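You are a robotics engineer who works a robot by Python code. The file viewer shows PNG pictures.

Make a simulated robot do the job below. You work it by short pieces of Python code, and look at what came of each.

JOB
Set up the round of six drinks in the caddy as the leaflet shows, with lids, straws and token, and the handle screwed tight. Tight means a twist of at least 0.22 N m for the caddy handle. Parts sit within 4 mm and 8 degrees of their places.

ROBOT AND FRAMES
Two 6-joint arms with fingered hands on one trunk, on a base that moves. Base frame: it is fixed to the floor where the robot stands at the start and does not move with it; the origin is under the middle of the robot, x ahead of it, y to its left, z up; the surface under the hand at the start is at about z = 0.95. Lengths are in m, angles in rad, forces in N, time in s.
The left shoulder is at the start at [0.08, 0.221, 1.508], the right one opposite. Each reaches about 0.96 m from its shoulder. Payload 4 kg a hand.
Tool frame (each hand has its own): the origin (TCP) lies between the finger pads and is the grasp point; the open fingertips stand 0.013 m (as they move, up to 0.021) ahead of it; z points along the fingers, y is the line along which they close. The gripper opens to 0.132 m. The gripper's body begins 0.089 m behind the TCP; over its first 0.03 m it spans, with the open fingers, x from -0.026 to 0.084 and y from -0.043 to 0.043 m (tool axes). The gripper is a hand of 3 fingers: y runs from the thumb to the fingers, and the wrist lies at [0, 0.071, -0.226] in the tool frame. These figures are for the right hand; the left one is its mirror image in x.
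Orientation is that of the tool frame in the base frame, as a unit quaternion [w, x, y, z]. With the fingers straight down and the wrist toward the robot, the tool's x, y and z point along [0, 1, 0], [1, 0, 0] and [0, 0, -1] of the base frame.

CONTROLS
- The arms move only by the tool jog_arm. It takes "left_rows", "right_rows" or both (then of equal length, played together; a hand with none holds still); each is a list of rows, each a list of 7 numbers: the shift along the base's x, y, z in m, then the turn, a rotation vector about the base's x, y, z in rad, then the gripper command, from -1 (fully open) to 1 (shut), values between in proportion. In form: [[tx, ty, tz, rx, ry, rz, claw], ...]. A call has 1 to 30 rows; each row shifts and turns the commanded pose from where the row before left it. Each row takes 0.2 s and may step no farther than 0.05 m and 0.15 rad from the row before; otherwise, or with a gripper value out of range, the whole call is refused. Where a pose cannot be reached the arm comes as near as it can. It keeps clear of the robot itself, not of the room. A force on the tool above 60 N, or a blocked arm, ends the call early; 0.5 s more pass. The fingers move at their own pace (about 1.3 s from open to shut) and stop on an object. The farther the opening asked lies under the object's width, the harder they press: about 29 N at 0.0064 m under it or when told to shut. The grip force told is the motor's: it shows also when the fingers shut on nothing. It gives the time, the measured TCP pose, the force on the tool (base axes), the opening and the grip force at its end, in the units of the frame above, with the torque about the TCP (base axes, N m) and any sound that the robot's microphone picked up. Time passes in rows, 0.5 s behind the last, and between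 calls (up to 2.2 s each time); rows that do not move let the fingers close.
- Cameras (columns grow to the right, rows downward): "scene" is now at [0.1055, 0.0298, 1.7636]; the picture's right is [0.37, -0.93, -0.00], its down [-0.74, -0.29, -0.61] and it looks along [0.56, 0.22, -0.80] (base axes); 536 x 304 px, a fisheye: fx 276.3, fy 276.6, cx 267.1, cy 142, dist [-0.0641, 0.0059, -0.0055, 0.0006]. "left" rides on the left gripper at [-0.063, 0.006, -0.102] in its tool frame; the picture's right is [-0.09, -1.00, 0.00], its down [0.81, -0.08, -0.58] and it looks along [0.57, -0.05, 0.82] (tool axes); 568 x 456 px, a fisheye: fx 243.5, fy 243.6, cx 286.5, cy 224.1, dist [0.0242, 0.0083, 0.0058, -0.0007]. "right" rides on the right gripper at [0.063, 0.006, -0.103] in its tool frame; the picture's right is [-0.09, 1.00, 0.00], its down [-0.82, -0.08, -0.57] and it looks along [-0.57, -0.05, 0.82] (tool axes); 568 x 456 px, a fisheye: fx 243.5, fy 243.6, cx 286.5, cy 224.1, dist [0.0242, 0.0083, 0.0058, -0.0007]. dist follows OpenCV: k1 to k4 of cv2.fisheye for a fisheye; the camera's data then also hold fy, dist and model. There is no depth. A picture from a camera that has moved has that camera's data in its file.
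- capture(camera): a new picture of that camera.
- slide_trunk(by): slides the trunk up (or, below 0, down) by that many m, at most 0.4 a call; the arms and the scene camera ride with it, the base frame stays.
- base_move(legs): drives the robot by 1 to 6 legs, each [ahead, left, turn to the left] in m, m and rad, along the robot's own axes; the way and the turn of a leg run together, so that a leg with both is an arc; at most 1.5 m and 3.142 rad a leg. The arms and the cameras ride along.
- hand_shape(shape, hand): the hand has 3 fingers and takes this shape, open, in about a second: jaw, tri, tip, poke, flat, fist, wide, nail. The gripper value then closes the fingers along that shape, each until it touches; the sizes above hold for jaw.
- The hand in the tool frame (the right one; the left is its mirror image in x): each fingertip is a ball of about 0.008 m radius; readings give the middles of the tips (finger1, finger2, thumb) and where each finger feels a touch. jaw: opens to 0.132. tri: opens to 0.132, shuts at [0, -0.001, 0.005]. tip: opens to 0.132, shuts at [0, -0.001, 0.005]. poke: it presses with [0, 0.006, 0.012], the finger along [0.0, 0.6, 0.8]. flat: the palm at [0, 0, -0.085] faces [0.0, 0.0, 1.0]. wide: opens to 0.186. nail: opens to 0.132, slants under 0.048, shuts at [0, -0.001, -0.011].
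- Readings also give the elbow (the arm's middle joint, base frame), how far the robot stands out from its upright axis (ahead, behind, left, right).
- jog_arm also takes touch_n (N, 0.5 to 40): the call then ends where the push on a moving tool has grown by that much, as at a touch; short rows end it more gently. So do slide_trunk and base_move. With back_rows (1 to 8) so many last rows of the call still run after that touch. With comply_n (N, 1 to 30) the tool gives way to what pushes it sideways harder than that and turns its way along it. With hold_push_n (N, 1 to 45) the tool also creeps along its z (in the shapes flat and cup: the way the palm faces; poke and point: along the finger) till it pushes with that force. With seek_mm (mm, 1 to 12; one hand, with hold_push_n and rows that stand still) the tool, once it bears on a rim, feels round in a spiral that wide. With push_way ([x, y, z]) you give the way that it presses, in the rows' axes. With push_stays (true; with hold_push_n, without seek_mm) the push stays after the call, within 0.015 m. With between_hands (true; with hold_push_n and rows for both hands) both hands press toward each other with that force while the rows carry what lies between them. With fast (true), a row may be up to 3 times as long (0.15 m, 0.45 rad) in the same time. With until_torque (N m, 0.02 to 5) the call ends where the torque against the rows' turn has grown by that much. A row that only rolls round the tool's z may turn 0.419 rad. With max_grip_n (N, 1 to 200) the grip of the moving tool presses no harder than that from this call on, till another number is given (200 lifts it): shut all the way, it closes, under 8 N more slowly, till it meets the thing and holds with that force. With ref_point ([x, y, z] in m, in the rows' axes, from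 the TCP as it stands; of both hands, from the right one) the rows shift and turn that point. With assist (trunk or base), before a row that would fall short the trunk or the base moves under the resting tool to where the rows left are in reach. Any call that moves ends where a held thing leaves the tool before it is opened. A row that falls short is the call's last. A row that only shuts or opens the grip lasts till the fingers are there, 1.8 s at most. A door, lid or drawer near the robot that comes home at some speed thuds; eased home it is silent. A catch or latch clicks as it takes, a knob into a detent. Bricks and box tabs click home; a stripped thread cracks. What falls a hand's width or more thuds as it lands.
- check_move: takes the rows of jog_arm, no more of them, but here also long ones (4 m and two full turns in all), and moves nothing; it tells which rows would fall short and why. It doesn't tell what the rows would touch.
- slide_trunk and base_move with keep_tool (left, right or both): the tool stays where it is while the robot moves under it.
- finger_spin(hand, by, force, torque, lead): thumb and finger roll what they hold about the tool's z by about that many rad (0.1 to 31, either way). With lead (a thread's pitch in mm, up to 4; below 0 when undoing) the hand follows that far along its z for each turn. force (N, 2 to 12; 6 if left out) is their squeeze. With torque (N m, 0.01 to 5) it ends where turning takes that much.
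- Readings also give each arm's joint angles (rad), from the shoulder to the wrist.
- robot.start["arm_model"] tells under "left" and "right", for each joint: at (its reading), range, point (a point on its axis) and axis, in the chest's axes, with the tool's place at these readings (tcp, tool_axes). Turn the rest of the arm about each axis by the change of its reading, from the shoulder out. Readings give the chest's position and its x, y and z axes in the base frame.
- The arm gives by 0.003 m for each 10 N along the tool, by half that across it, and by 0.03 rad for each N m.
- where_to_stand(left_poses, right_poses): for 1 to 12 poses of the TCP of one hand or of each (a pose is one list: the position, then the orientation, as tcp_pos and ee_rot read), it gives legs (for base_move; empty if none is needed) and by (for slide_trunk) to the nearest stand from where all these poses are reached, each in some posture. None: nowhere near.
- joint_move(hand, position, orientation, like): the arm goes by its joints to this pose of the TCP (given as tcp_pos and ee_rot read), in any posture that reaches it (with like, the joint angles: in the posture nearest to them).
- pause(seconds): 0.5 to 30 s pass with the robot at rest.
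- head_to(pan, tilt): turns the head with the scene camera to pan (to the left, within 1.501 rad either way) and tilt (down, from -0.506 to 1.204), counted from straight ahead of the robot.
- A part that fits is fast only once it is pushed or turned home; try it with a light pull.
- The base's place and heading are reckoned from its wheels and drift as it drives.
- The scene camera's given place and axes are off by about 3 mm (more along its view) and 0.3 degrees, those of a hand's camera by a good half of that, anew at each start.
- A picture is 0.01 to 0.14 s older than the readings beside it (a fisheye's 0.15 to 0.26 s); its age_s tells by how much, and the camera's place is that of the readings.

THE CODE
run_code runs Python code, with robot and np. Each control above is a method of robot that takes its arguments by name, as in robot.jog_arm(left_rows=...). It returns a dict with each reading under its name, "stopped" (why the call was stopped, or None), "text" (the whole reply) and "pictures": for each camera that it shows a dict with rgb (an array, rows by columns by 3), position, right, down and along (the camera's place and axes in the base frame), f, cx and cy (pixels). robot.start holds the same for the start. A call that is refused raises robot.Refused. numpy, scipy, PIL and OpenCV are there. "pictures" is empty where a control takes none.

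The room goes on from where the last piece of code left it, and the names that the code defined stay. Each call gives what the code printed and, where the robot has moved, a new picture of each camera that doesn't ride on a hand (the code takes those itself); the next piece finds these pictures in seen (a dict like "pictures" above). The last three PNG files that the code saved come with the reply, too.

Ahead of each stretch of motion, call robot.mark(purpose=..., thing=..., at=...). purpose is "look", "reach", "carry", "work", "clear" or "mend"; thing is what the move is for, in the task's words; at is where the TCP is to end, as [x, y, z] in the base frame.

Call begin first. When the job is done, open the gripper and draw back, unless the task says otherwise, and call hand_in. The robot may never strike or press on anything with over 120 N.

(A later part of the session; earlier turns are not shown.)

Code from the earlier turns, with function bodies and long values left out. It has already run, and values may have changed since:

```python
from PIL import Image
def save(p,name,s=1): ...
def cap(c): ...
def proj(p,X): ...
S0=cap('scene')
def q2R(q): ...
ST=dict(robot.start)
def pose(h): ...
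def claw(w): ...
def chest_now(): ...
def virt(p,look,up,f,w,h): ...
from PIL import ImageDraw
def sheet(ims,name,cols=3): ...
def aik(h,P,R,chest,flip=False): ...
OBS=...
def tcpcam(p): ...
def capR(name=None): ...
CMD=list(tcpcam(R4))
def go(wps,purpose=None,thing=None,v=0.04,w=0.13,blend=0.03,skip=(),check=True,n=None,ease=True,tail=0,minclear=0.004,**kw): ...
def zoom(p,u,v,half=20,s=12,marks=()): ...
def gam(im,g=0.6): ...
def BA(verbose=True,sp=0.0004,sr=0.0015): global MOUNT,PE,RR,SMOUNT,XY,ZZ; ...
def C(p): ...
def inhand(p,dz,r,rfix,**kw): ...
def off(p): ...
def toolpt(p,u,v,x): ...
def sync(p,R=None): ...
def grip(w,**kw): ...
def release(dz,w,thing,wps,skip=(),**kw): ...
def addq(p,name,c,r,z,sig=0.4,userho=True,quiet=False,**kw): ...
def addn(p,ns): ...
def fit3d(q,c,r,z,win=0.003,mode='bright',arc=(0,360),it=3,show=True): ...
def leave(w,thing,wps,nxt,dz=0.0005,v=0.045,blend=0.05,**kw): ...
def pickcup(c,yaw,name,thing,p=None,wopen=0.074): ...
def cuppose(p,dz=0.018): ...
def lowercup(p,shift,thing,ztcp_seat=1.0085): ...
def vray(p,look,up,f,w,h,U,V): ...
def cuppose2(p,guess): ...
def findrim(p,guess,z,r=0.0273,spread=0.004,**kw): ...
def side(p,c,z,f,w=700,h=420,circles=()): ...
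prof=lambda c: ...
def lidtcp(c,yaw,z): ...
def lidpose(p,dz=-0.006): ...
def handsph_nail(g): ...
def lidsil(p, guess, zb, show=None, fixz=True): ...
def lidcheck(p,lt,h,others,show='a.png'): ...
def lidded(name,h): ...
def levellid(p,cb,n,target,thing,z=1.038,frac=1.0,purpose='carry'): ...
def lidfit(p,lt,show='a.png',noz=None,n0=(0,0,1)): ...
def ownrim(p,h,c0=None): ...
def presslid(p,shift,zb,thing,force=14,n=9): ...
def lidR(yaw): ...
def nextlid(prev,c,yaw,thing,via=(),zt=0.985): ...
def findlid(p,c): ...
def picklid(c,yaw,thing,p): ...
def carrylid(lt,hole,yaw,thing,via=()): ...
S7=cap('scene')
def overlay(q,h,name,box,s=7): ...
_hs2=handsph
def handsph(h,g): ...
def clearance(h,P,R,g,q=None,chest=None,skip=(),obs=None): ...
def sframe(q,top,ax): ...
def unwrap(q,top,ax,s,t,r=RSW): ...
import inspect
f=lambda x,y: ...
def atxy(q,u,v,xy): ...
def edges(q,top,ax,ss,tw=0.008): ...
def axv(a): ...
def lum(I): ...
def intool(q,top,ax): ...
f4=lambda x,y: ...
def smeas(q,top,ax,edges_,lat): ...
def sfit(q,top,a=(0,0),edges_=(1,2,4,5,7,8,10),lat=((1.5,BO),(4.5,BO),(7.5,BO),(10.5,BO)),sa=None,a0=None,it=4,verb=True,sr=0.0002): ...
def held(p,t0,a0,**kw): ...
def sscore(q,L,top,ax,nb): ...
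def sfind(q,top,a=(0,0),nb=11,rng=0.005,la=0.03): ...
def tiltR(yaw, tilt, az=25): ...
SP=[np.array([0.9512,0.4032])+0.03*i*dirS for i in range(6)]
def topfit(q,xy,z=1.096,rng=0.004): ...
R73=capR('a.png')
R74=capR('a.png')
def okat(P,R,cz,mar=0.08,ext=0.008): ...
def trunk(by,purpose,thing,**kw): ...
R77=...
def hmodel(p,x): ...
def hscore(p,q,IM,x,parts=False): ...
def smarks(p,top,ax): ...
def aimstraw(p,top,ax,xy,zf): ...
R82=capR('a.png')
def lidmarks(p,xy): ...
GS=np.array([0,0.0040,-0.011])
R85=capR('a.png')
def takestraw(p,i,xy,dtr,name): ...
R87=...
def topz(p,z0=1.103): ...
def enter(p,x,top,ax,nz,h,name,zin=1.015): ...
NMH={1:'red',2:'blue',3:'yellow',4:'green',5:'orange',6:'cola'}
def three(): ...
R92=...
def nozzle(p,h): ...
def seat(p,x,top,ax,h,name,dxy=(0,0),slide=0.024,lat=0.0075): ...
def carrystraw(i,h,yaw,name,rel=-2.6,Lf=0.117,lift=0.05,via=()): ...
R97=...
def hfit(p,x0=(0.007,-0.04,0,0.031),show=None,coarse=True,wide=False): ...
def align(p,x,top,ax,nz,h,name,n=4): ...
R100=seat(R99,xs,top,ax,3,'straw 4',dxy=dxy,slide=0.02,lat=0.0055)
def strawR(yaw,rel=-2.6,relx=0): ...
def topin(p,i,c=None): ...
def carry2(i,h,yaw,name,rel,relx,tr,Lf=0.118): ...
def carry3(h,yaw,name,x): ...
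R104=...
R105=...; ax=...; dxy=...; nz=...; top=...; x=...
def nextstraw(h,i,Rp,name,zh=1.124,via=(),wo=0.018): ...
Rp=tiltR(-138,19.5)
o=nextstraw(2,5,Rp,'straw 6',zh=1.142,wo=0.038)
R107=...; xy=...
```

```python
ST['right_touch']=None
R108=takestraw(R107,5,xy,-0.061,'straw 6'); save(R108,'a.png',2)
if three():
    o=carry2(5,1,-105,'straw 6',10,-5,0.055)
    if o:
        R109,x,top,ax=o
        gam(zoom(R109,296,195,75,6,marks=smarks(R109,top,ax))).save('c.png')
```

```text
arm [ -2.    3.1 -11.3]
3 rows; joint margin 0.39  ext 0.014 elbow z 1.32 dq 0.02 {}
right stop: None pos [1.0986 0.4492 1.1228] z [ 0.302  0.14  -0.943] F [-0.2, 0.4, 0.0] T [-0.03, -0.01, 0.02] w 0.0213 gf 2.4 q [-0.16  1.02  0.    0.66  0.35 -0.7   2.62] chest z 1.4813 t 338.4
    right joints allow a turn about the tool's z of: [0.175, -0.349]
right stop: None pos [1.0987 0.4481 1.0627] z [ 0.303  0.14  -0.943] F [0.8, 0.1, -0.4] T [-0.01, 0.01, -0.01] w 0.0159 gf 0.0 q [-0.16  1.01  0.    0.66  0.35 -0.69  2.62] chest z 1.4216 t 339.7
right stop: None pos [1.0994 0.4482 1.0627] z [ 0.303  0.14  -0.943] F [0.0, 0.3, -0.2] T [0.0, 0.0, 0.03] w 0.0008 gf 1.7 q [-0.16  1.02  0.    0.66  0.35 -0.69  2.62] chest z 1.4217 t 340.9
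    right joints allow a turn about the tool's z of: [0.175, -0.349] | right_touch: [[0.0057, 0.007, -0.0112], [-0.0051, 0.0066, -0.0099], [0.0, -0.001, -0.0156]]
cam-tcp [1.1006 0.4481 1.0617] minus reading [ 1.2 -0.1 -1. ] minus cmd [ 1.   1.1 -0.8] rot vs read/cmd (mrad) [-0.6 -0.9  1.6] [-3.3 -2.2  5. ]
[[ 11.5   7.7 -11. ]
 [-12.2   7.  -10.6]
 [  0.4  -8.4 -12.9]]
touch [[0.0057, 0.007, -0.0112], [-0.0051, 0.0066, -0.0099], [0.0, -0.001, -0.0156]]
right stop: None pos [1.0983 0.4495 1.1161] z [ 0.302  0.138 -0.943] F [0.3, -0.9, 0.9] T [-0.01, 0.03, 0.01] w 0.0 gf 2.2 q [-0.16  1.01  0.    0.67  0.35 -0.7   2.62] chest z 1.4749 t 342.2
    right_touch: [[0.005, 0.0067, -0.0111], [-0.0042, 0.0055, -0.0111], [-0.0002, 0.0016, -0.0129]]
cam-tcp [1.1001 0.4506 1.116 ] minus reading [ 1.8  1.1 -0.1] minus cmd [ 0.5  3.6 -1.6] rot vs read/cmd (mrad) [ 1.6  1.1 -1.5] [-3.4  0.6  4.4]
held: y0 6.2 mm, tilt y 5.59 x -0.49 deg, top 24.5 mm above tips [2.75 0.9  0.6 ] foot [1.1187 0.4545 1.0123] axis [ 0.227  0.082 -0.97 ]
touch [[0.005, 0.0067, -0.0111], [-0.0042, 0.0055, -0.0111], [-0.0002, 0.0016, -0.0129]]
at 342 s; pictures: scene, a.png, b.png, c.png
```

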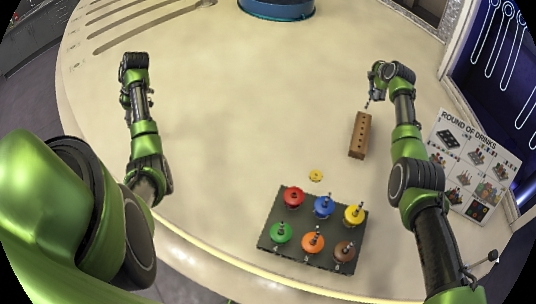

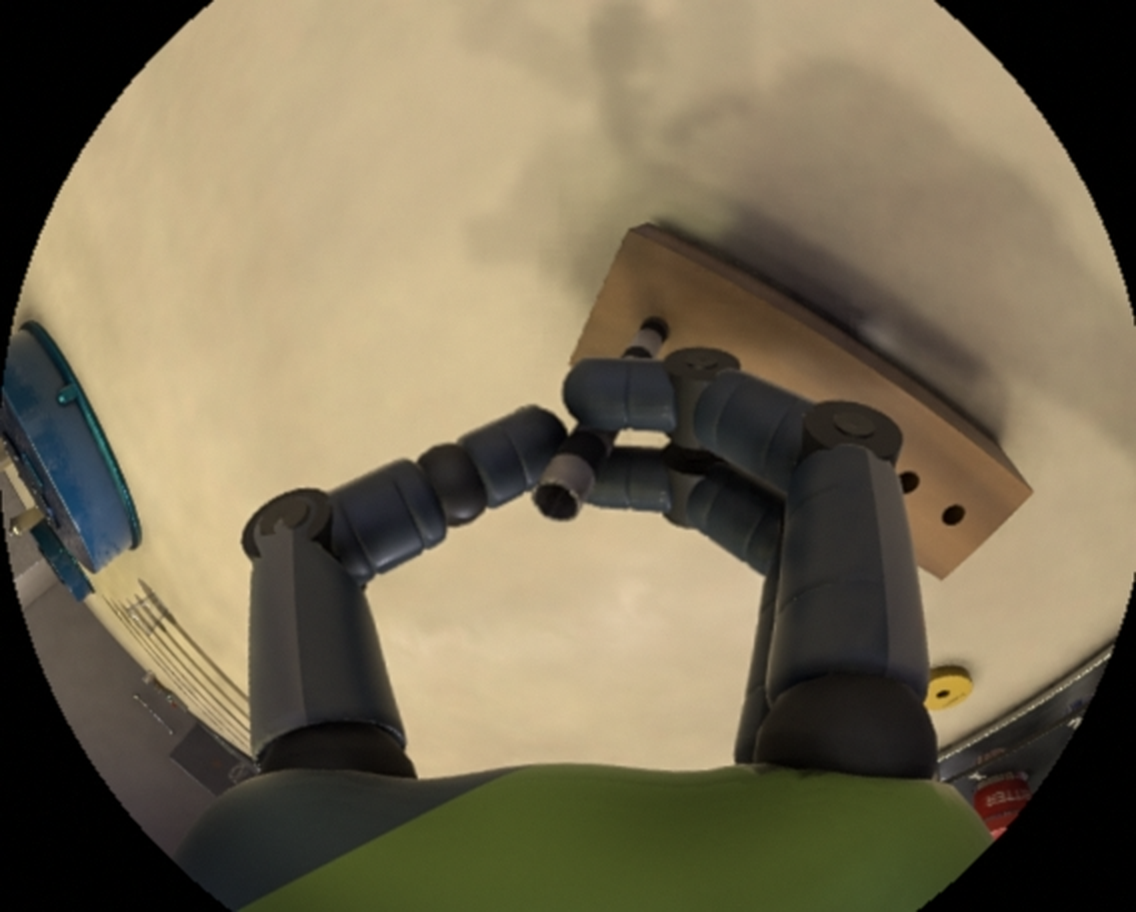

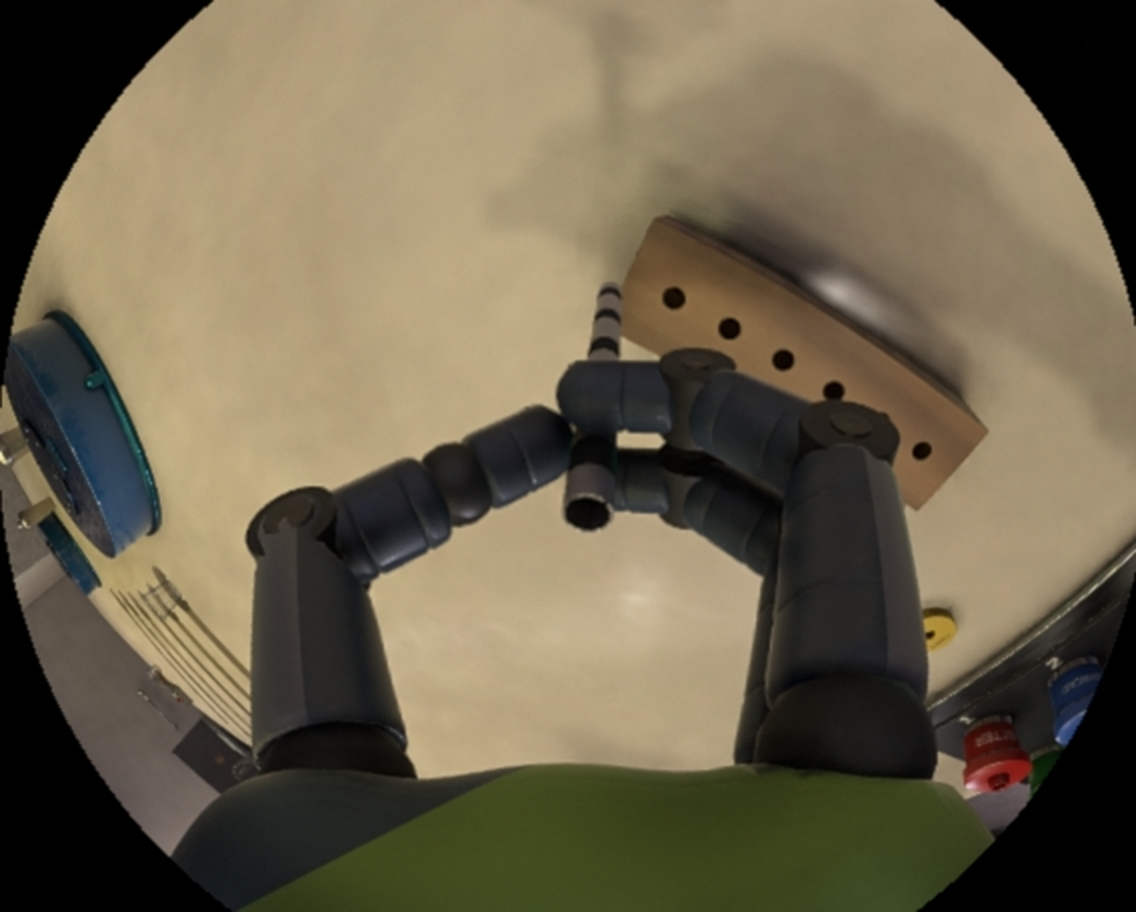

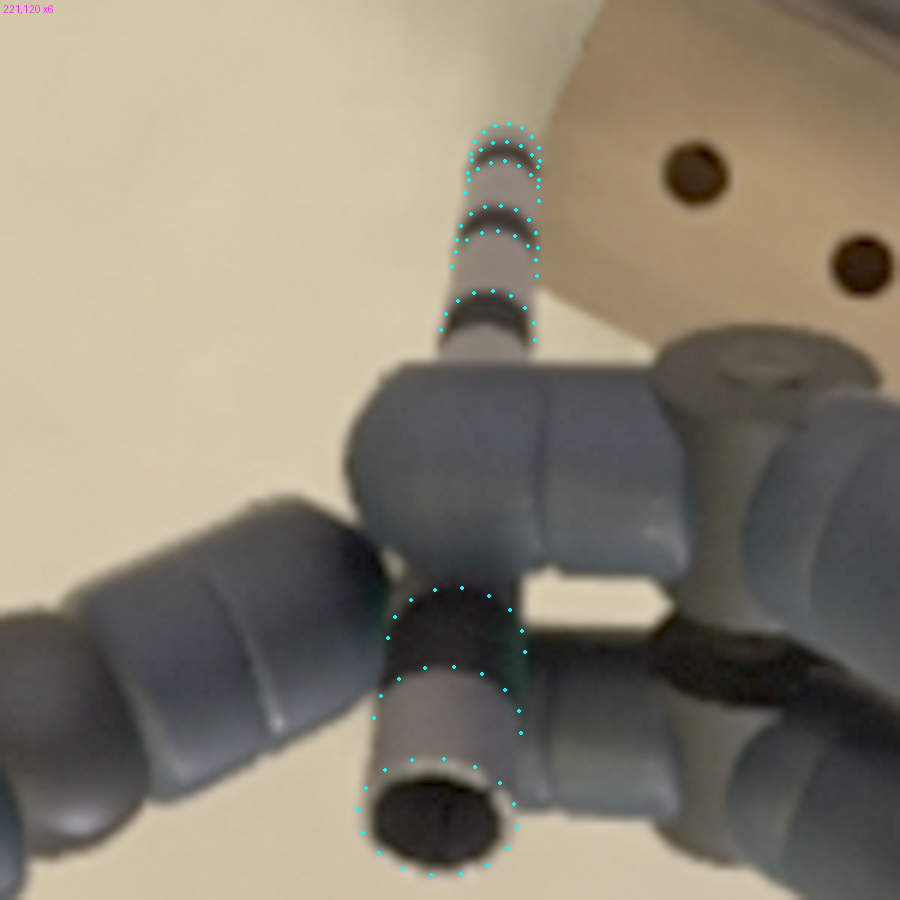

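```python
x6=x.copy(); x6[1]=np.radians(2.5)
o=carry3(1,-103,'straw 6',x6)
if o: R110,x,top,ax,nz=o; save(R110,'b.png',2); print(R110['tips']*1e3)
```

```text
17 rows; joint margin 0.18  ext 0.024 elbow z 1.14 dq 0.20 {'st6': (0.021, 8)}
right stop: None pos [0.6396 0.4894 1.155 ] z [ 0.017  0.026 -1.   ] F [-0.4, 0.2, 0.0] T [-0.03, 0.04, 0.02] w 0.0 gf 2.1 q [-0.61  0.36  0.    2.11  0.31 -1.78  2.83] chest z 1.4762 t 345.7
    right joints allow a turn about the tool's z of: [0.175, -0.698] | right_touch: [[0.0048, 0.007, -0.0112], [-0.0051, 0.0065, -0.0115], [-0.0002, 0.0015, -0.0136]]
cam-tcp [0.6413 0.489  1.1552] minus reading [ 1.7 -0.4  0.2] minus cmd [-0.2  0.6 -0.5] rot vs read/cmd (mrad) [-2.3 -0.9 -0.9] [ 0.3 -3.7  1.6]
held: y0 5.9 mm, tilt y 3.85 x -0.09 deg, top 24.2 mm above tips [3.14 0.65 0.6 ] foot [0.6399 0.4782 1.0504] axis [ 0.001 -0.041 -0.999]
nozzle 1 by outline [0.6408 0.482 ] r 0.0298 res 0.00025 by ring [0.641 0.482] 0.0075 -> [0.6409 0.482 ] [ 0.7 -0.2]
foot to nozzle [1.  3.8]
[[ 12.    6.2 -10.6]
 [-12.1   5.9 -11.4]
 [  0.6  -6.4 -12. ]]
at 346 s; pictures: scene, a.png, b.png
```

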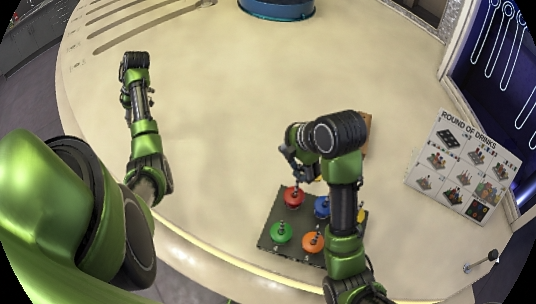

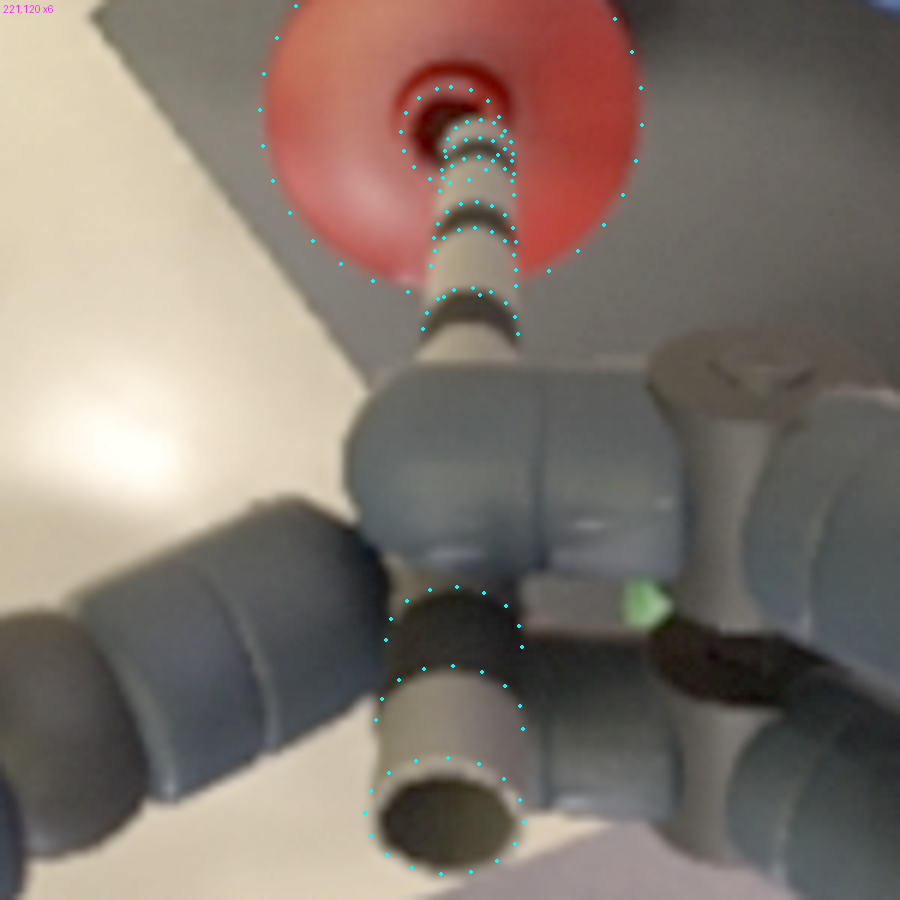

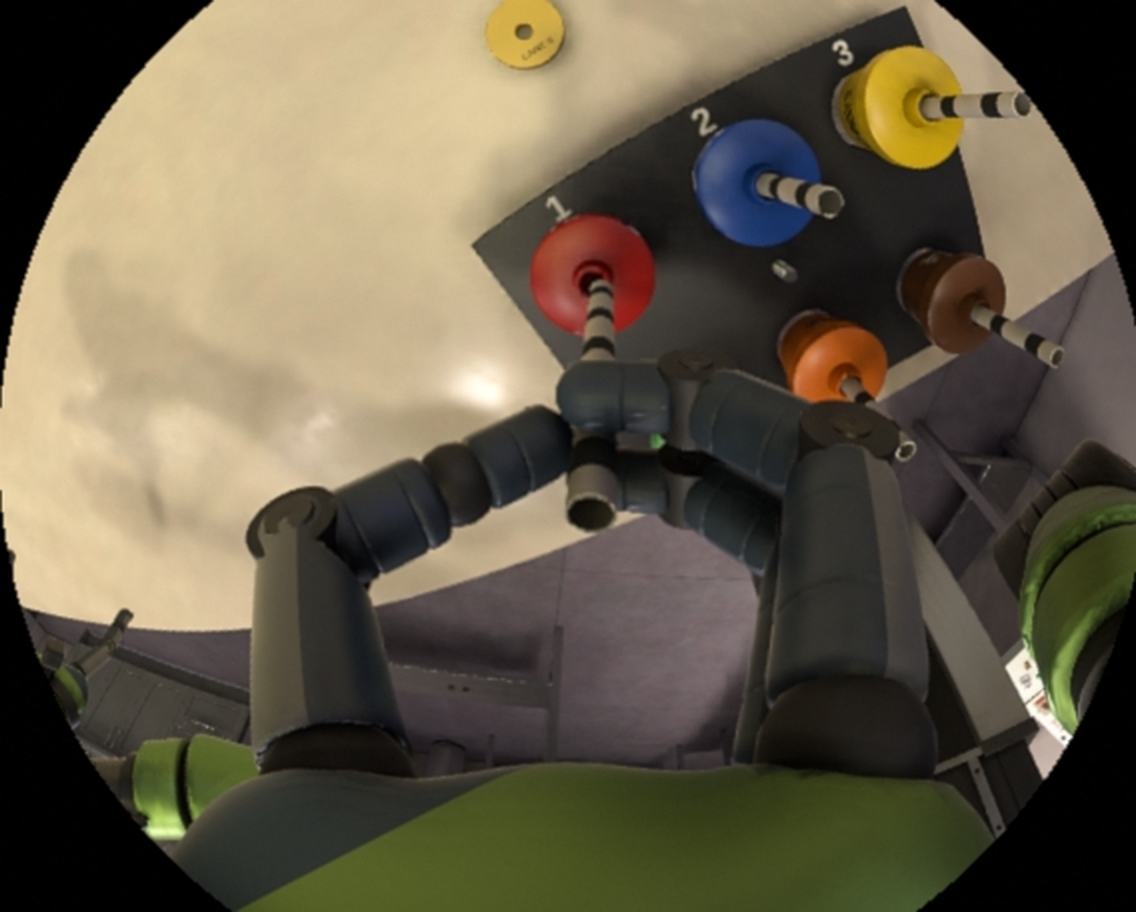

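```python
o=enter(R110,x,top,ax,nz+0.0003*CMD[1][:2,1],1,'straw 6')
if o:
    R111,x,top,ax=o; nz=nozzle(R111,1); g=top+ax*x[3]; dxy=nz-g[:2]; print('grip to nozzle',dxy*1e3,R111['tips']*1e3)
```

```text
9 rows; joint margin 0.18  ext 0.289 elbow z 1.13 dq 0.02 {}
right stop: None pos [0.6399 0.4888 1.1194] z [ 0.011  0.061 -0.998] F [-0.6, 0.6, 0.0] T [-0.03, 0.02, -0.01] w 0.0 gf 1.9 q [-0.6   0.27  0.    2.09  0.35 -1.66  2.8 ] chest z 1.4762 t 348.5
    right joints allow a turn about the tool's z of: [0.175, -0.873] | right_touch: [[0.0049, 0.0068, -0.0116], [-0.0053, 0.006, -0.0106], [-0.0005, 0.0007, -0.0123]]
cam-tcp [0.6415 0.4877 1.1185] minus reading [ 1.6 -1.1 -0.9] minus cmd [-1.   0.2 -2.2] rot vs read/cmd (mrad) [ 3.1  1.1 -1.9] [-0.4  2.8  0.7]
held: y0 6.0 mm, tilt y 3.45 x 0.15 deg, top 24.5 mm above tips [2.32 0.64 0.6 ] foot [0.6399 0.4818 1.0136] axis [-0.001  0.005 -1.   ]
slid 0.3 mm
nozzle 1 by outline [0.6414 0.4814] r 0.0295 res 0.00024 by ring [0.6415 0.4813] 0.0077 -> [0.6414 0.4814] [ 1.2 -0.8]
grip to nozzle [1.4093 0.171 ] [[ 12.    6.2 -10.6]
 [-12.1   5.9 -11.4]
 [  0.6  -6.4 -12. ]]
at 348 s; pictures: scene, a.png
```

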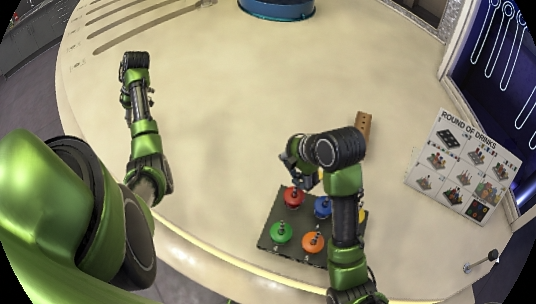

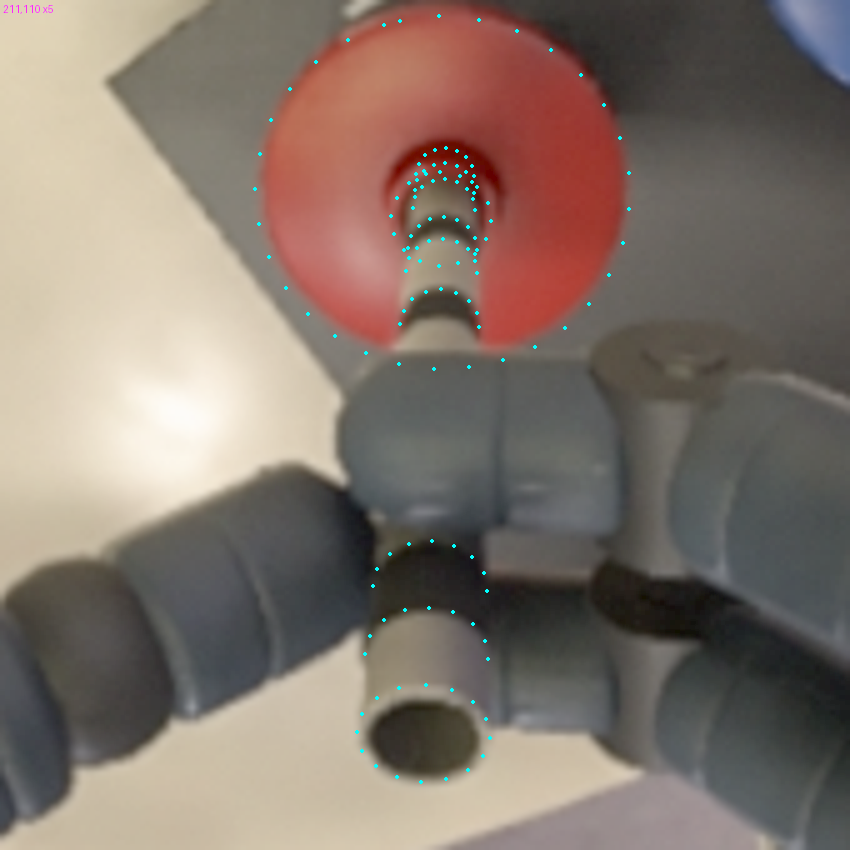

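```python
xs=x.copy(); xs[0]=0.0076
R112=seat(R111,xs,top,ax,1,'straw 6',dxy=0.7*dxy,slide=0.022,lat=0.0065)
OBS['st1']=(XY['H1'][0],XY['H1'][1],0.005,1.104)
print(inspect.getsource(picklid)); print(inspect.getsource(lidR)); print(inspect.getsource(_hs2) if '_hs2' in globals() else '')
```

```text
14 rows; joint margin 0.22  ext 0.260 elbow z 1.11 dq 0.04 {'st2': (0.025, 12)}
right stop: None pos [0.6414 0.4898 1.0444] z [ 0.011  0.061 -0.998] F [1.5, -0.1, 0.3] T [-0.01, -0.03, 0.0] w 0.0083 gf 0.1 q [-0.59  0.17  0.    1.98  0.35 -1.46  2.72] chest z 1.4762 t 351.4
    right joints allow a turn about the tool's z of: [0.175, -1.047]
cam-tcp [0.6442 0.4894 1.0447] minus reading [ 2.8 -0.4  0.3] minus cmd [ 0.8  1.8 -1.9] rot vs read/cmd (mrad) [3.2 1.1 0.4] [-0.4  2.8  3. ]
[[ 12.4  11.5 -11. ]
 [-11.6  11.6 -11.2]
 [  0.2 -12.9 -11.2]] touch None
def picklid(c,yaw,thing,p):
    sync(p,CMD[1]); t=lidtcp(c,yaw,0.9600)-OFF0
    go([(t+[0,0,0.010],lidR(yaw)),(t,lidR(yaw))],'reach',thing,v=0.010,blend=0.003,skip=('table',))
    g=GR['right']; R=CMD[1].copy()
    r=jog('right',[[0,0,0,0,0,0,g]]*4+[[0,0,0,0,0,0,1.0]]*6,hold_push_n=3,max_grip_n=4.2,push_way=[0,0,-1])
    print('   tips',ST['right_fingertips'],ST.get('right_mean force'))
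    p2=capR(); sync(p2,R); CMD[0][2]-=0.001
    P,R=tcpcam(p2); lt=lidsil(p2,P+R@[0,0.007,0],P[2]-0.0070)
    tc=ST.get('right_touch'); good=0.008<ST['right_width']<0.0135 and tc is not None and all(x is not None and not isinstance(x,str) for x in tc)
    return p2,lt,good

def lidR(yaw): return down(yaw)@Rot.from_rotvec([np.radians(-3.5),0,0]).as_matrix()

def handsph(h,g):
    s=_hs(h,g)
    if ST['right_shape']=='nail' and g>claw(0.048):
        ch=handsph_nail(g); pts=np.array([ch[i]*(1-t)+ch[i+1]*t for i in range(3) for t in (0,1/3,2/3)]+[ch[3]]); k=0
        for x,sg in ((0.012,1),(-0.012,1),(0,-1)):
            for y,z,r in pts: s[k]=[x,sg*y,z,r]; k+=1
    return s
at 351 s; pictures: scene, a.png
```

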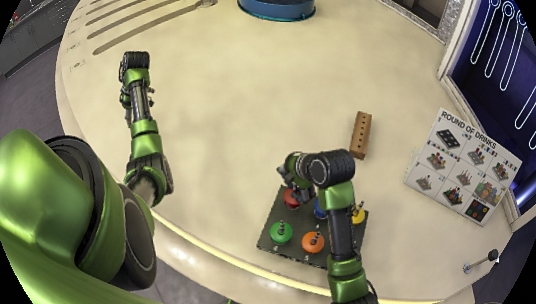

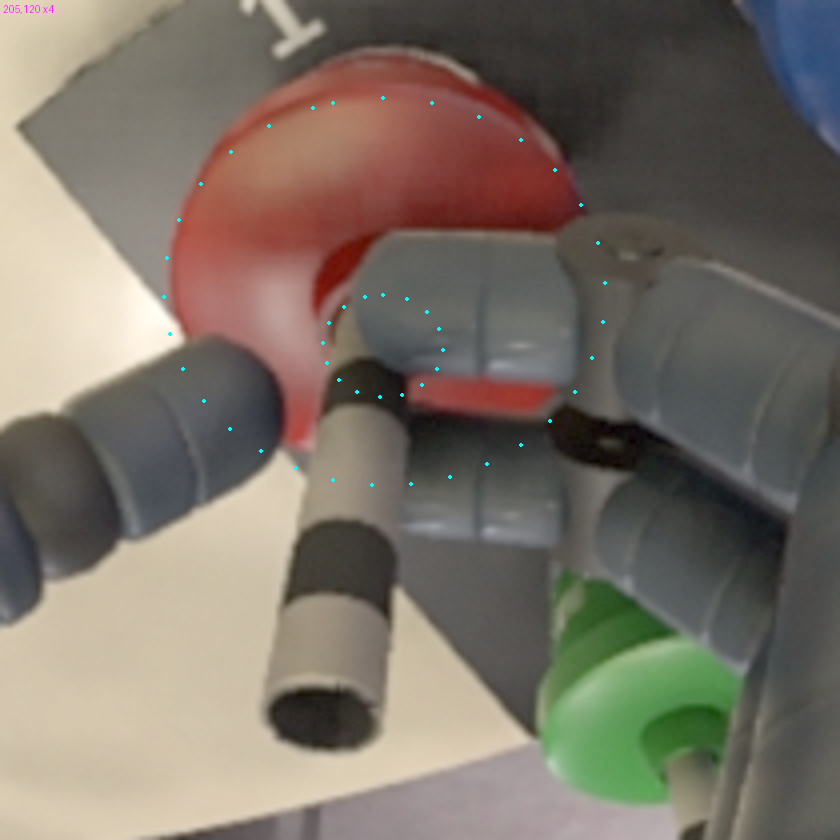

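```python
S8=cap('scene'); L1=cap('left')
ims=[]
P,R=tcpcam(R112)
for S,Pp,Rr in ((S8,P,R),):
    q=C(S); uv=proj(q,Pp+Rr@np.array([0.03,0,-0.1])); ims.append(gam(zoom(S,*uv,40,10,marks=proj(q,np.array([Pp,Pp+Rr@[0.063,0.006,-0.103]])))))
PL,RL=pose('left'); q=C(S8); uv=proj(q,PL+RL@np.array([-0.03,0,-0.1])); ims.append(gam(zoom(S8,*uv,40,10,marks=proj(q,np.array([PL,PL+RL@[-0.063,0.006,-0.103]])))))
sheet(ims,'a.png',2); save(L1,'b.png',2)
```

```text
at 351 s; pictures: a.png, b.png
```

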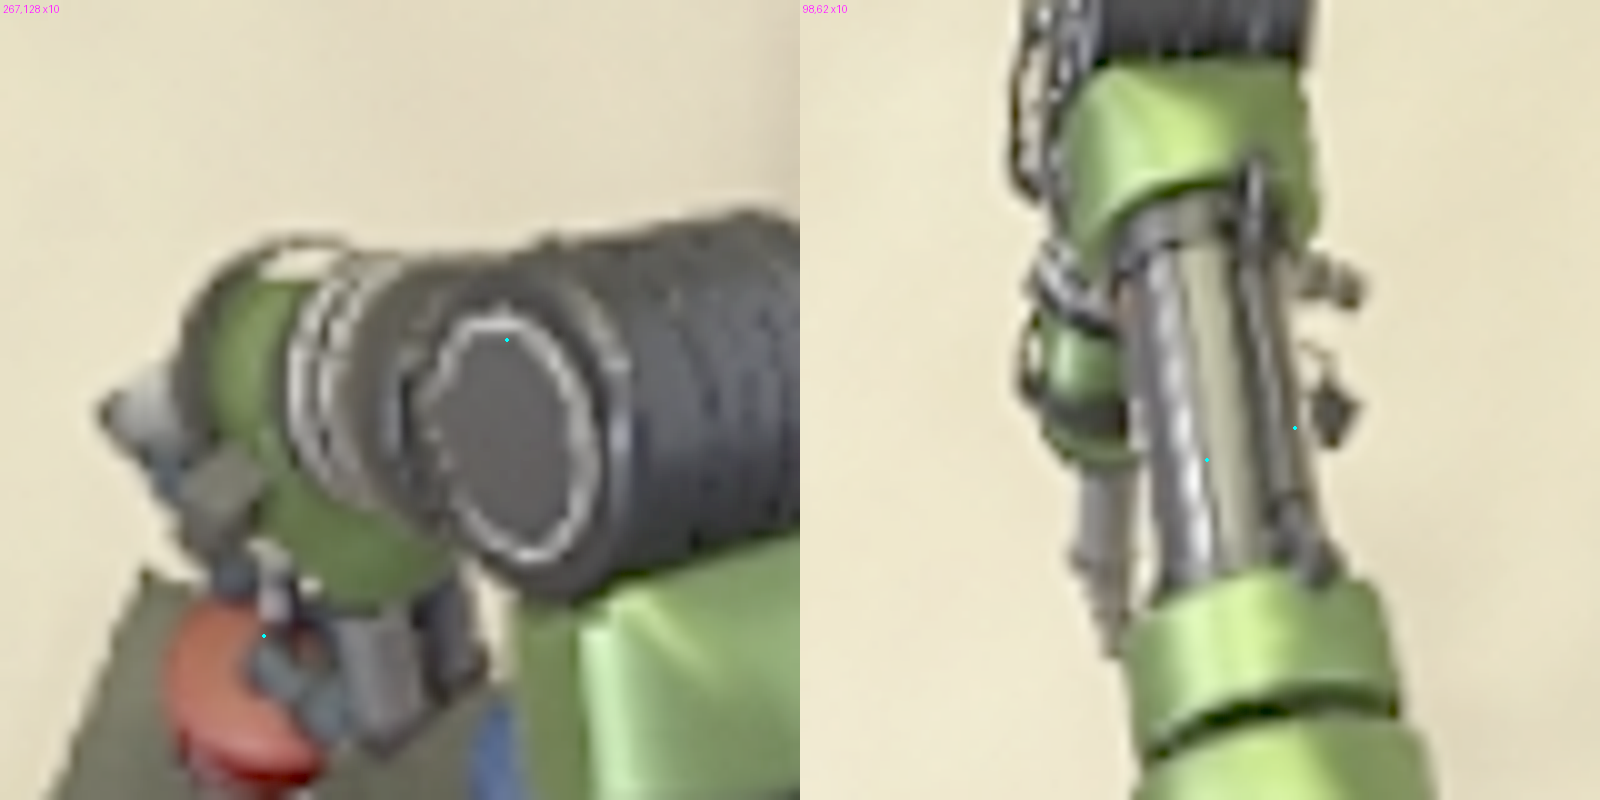

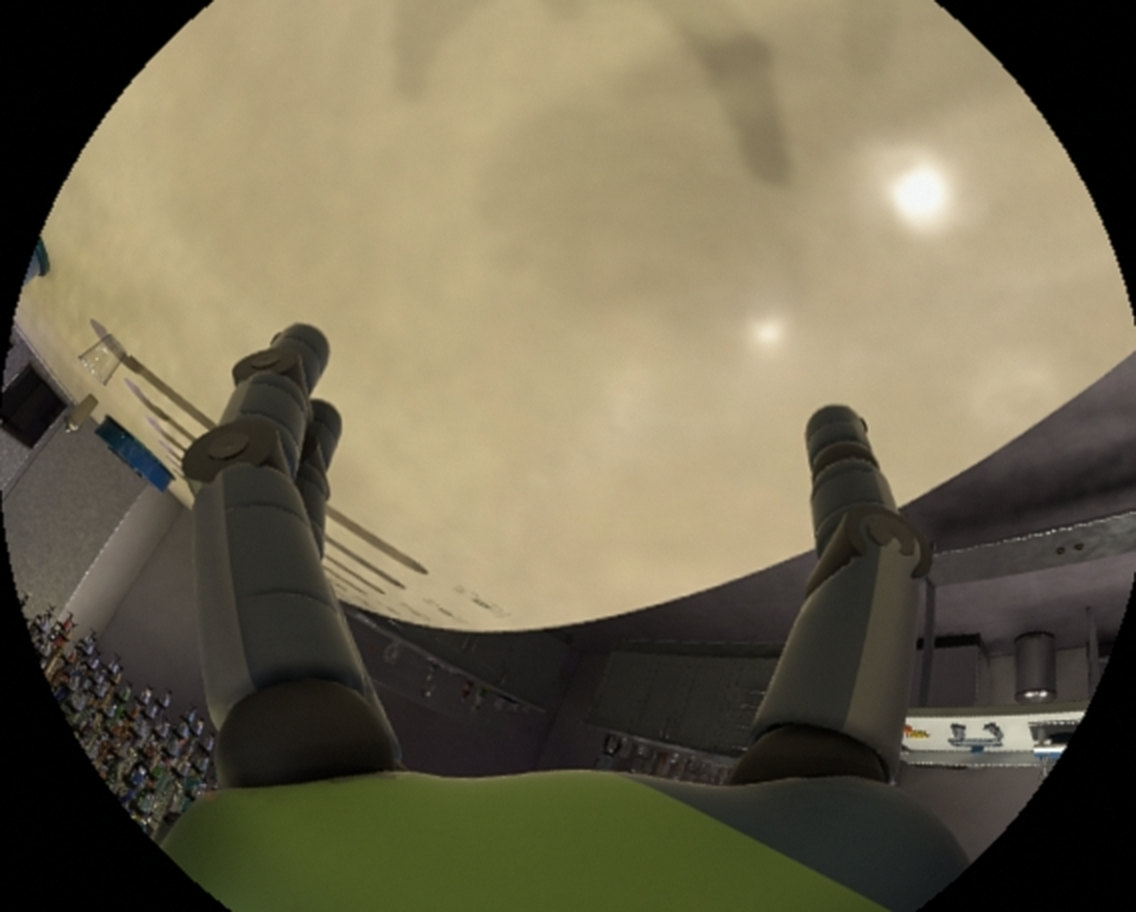

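```python
ims=[]
for p,cz in ((R97,1.4673),(R104,1.4819),(R85,1.5707)):
    q=C(p); P_=PL+[0,0,cz-1.4762]; cam=P_+RL@np.array([-0.063,0.006,-0.103])
    print(proj(q,cam),np.linalg.norm(cam-q['position']),(RL.T@(q['position']-cam)).round(2))
    im=virt(q,cam,-RL[:,2],np.linalg.norm(cam-q['position'])*2500,600,600); im=gam(Image.fromarray(im),0.5); d=ImageDraw.Draw(im); d.ellipse([297,297,303,303],outline=(0,255,255)); d.line([20,580,70,580],fill=(255,0,255),width=2); ims.append(im)
for S in (S8,S7,S0):
    q=C(S)
    if S is S0: Pl,Rl=np.array(robot.start['left_tcp_pos']),q2R(robot.start['left_ee_rot']); 
    else: Pl,Rl=PL+[0,0,S['position'][2]-S8['position'][2]],RL
    cam=Pl+Rl@np.array([-0.063,0.006,-0.103]); print((Rl.T@(q['position']-cam)).round(2))
    im=virt(q,cam,-Rl[:,2],np.linalg.norm(cam-q['position'])*2500,600,600); im=gam(Image.fromarray(im),0.6); d=ImageDraw.Draw(im); d.ellipse([297,297,303,303],outline=(0,255,255)); d.line([20,580,70,580],fill=(255,0,255),width=2); ims.append(im)
sheet(ims,'a.png',3)
```

```text
[ 95.4136 373.4557] 0.7545097391943969 [-0.66  0.07 -0.35]
[ 69.9892 366.1977] 0.6567505501244552 [-0.57  0.06 -0.31]
[145.3987 468.7407] 0.7676083426134537 [-0.69  0.32 -0.1 ]
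[-0.31 -0.16 -0.83]
[-0.31 -0.16 -0.83]
[-0.31 -0.15 -0.84]
at 351 s; pictures: a.png
```

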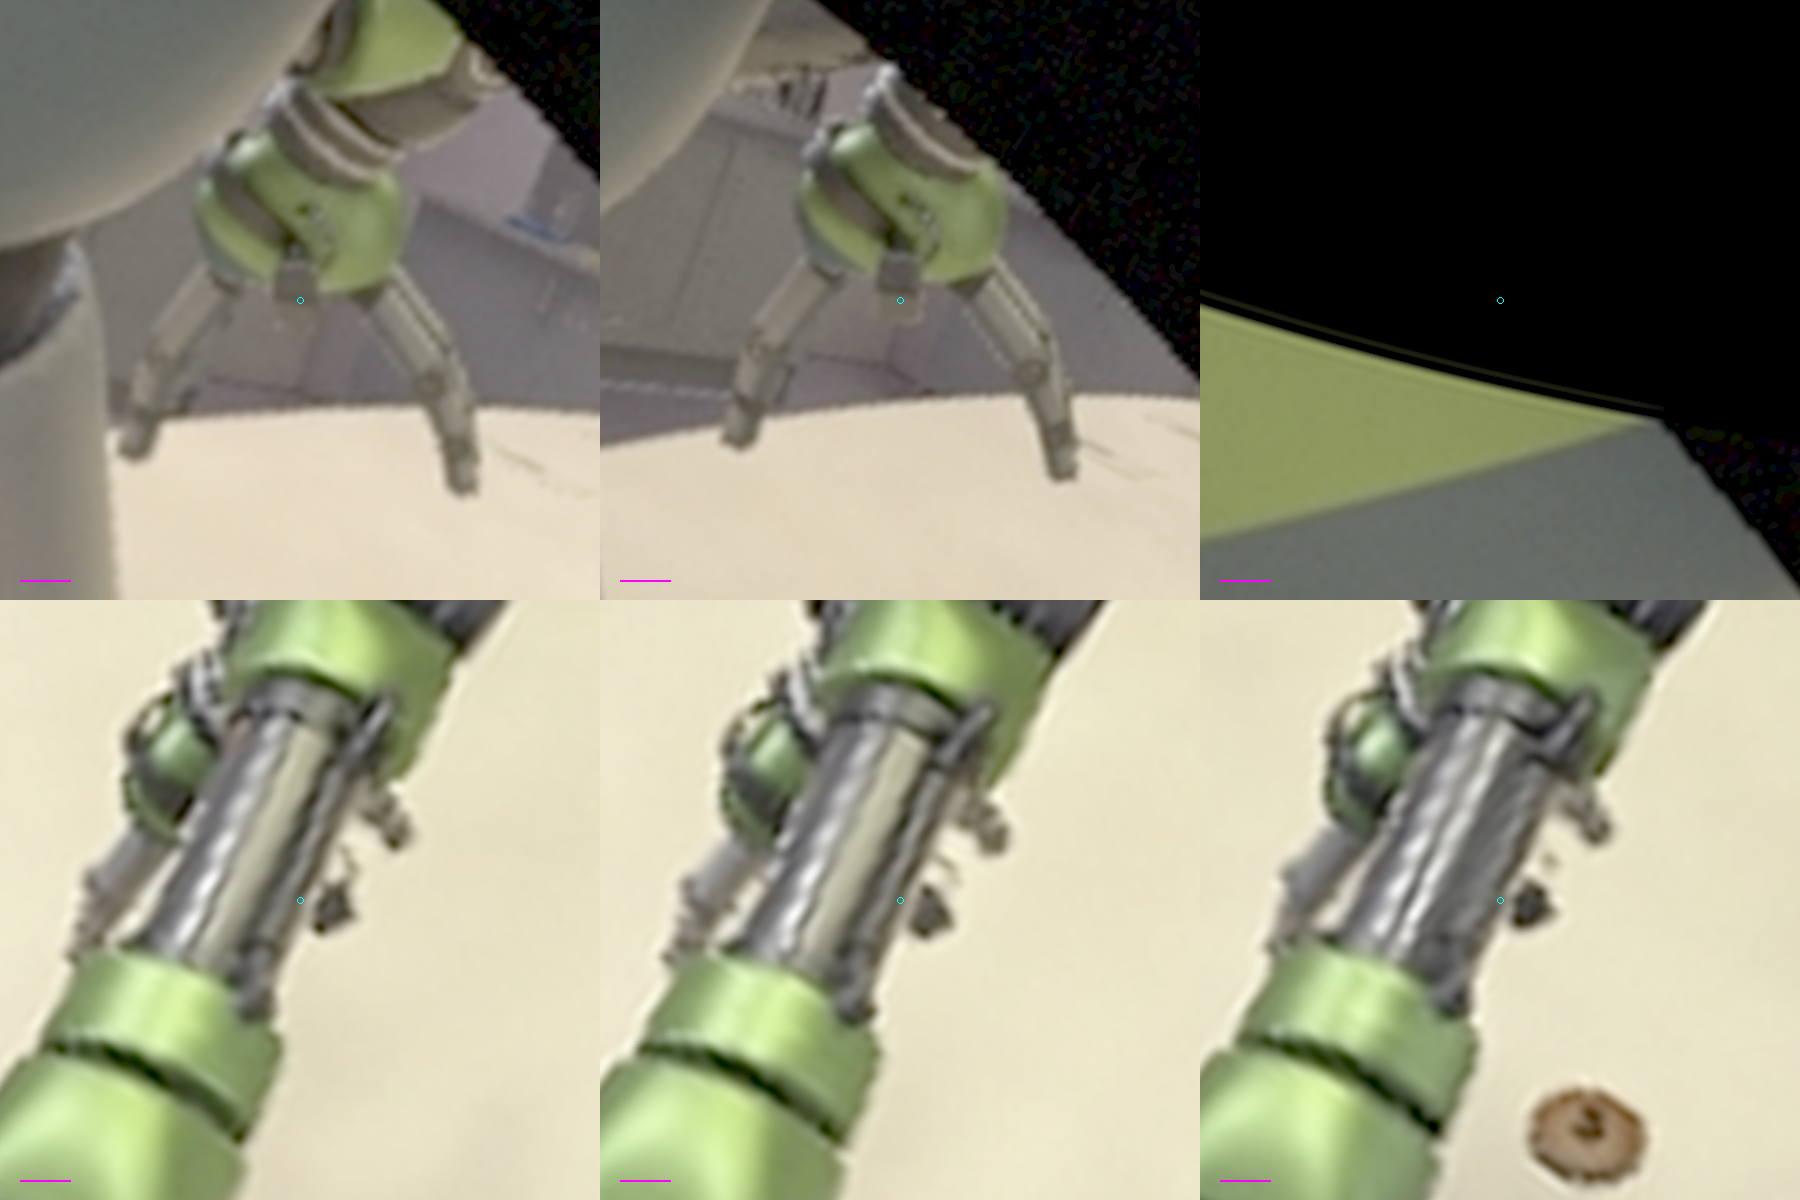

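```python
tk=np.array(XY['Ltoken']); ims=[]
for p in (R104,R110,R97,R73,R74):
    q=C(p); d=np.r_[tk,0.96]-q['position']; im=virt(q,np.r_[tk,0.957],[1,0,0],np.linalg.norm(d)*7000,480,480); ims.append(Image.fromarray(im)); print(np.round(d,3),np.degrees(np.arccos(-d[2]/np.linalg.norm(d))).round(1))
sheet(ims,'a.png',3)
ims=[]; sd=np.array([0.6085,0.378])
for p in (R77,R82,R87,R92,R110,R100):
    q=C(p); d=np.r_[sd,0.993]-q['position']; im=virt(q,np.r_[sd,0.993],[0,0,1] if np.hypot(d[0],d[1])>0.03 else [1,0,0],np.linalg.norm(d)*12000,480,480); ims.append(gam(Image.fromarray(im))); print(np.round(d,3),np.degrees(np.arccos(-d[2]/np.linalg.norm(d))).round(1))
sheet(ims,'b.png',3)
```

```text
[ 0.071  0.114 -0.303] 23.8
[ 0.082  0.01  -0.299] 15.4
[ 0.04   0.206 -0.298] 35.2
[-0.233  0.077 -0.196] 51.5
[-0.233  0.077 -0.196] 51.4
[-0.033  0.104 -0.261] 22.6
[-0.032  0.1   -0.169] 32.0
[-0.005  0.015 -0.264] 3.5
[ 0.018 -0.079 -0.265] 17.0
[-0.09  -0.088 -0.266] 25.4
[-0.129  0.102 -0.163] 45.2
at 351 s; pictures: a.png, b.png
```

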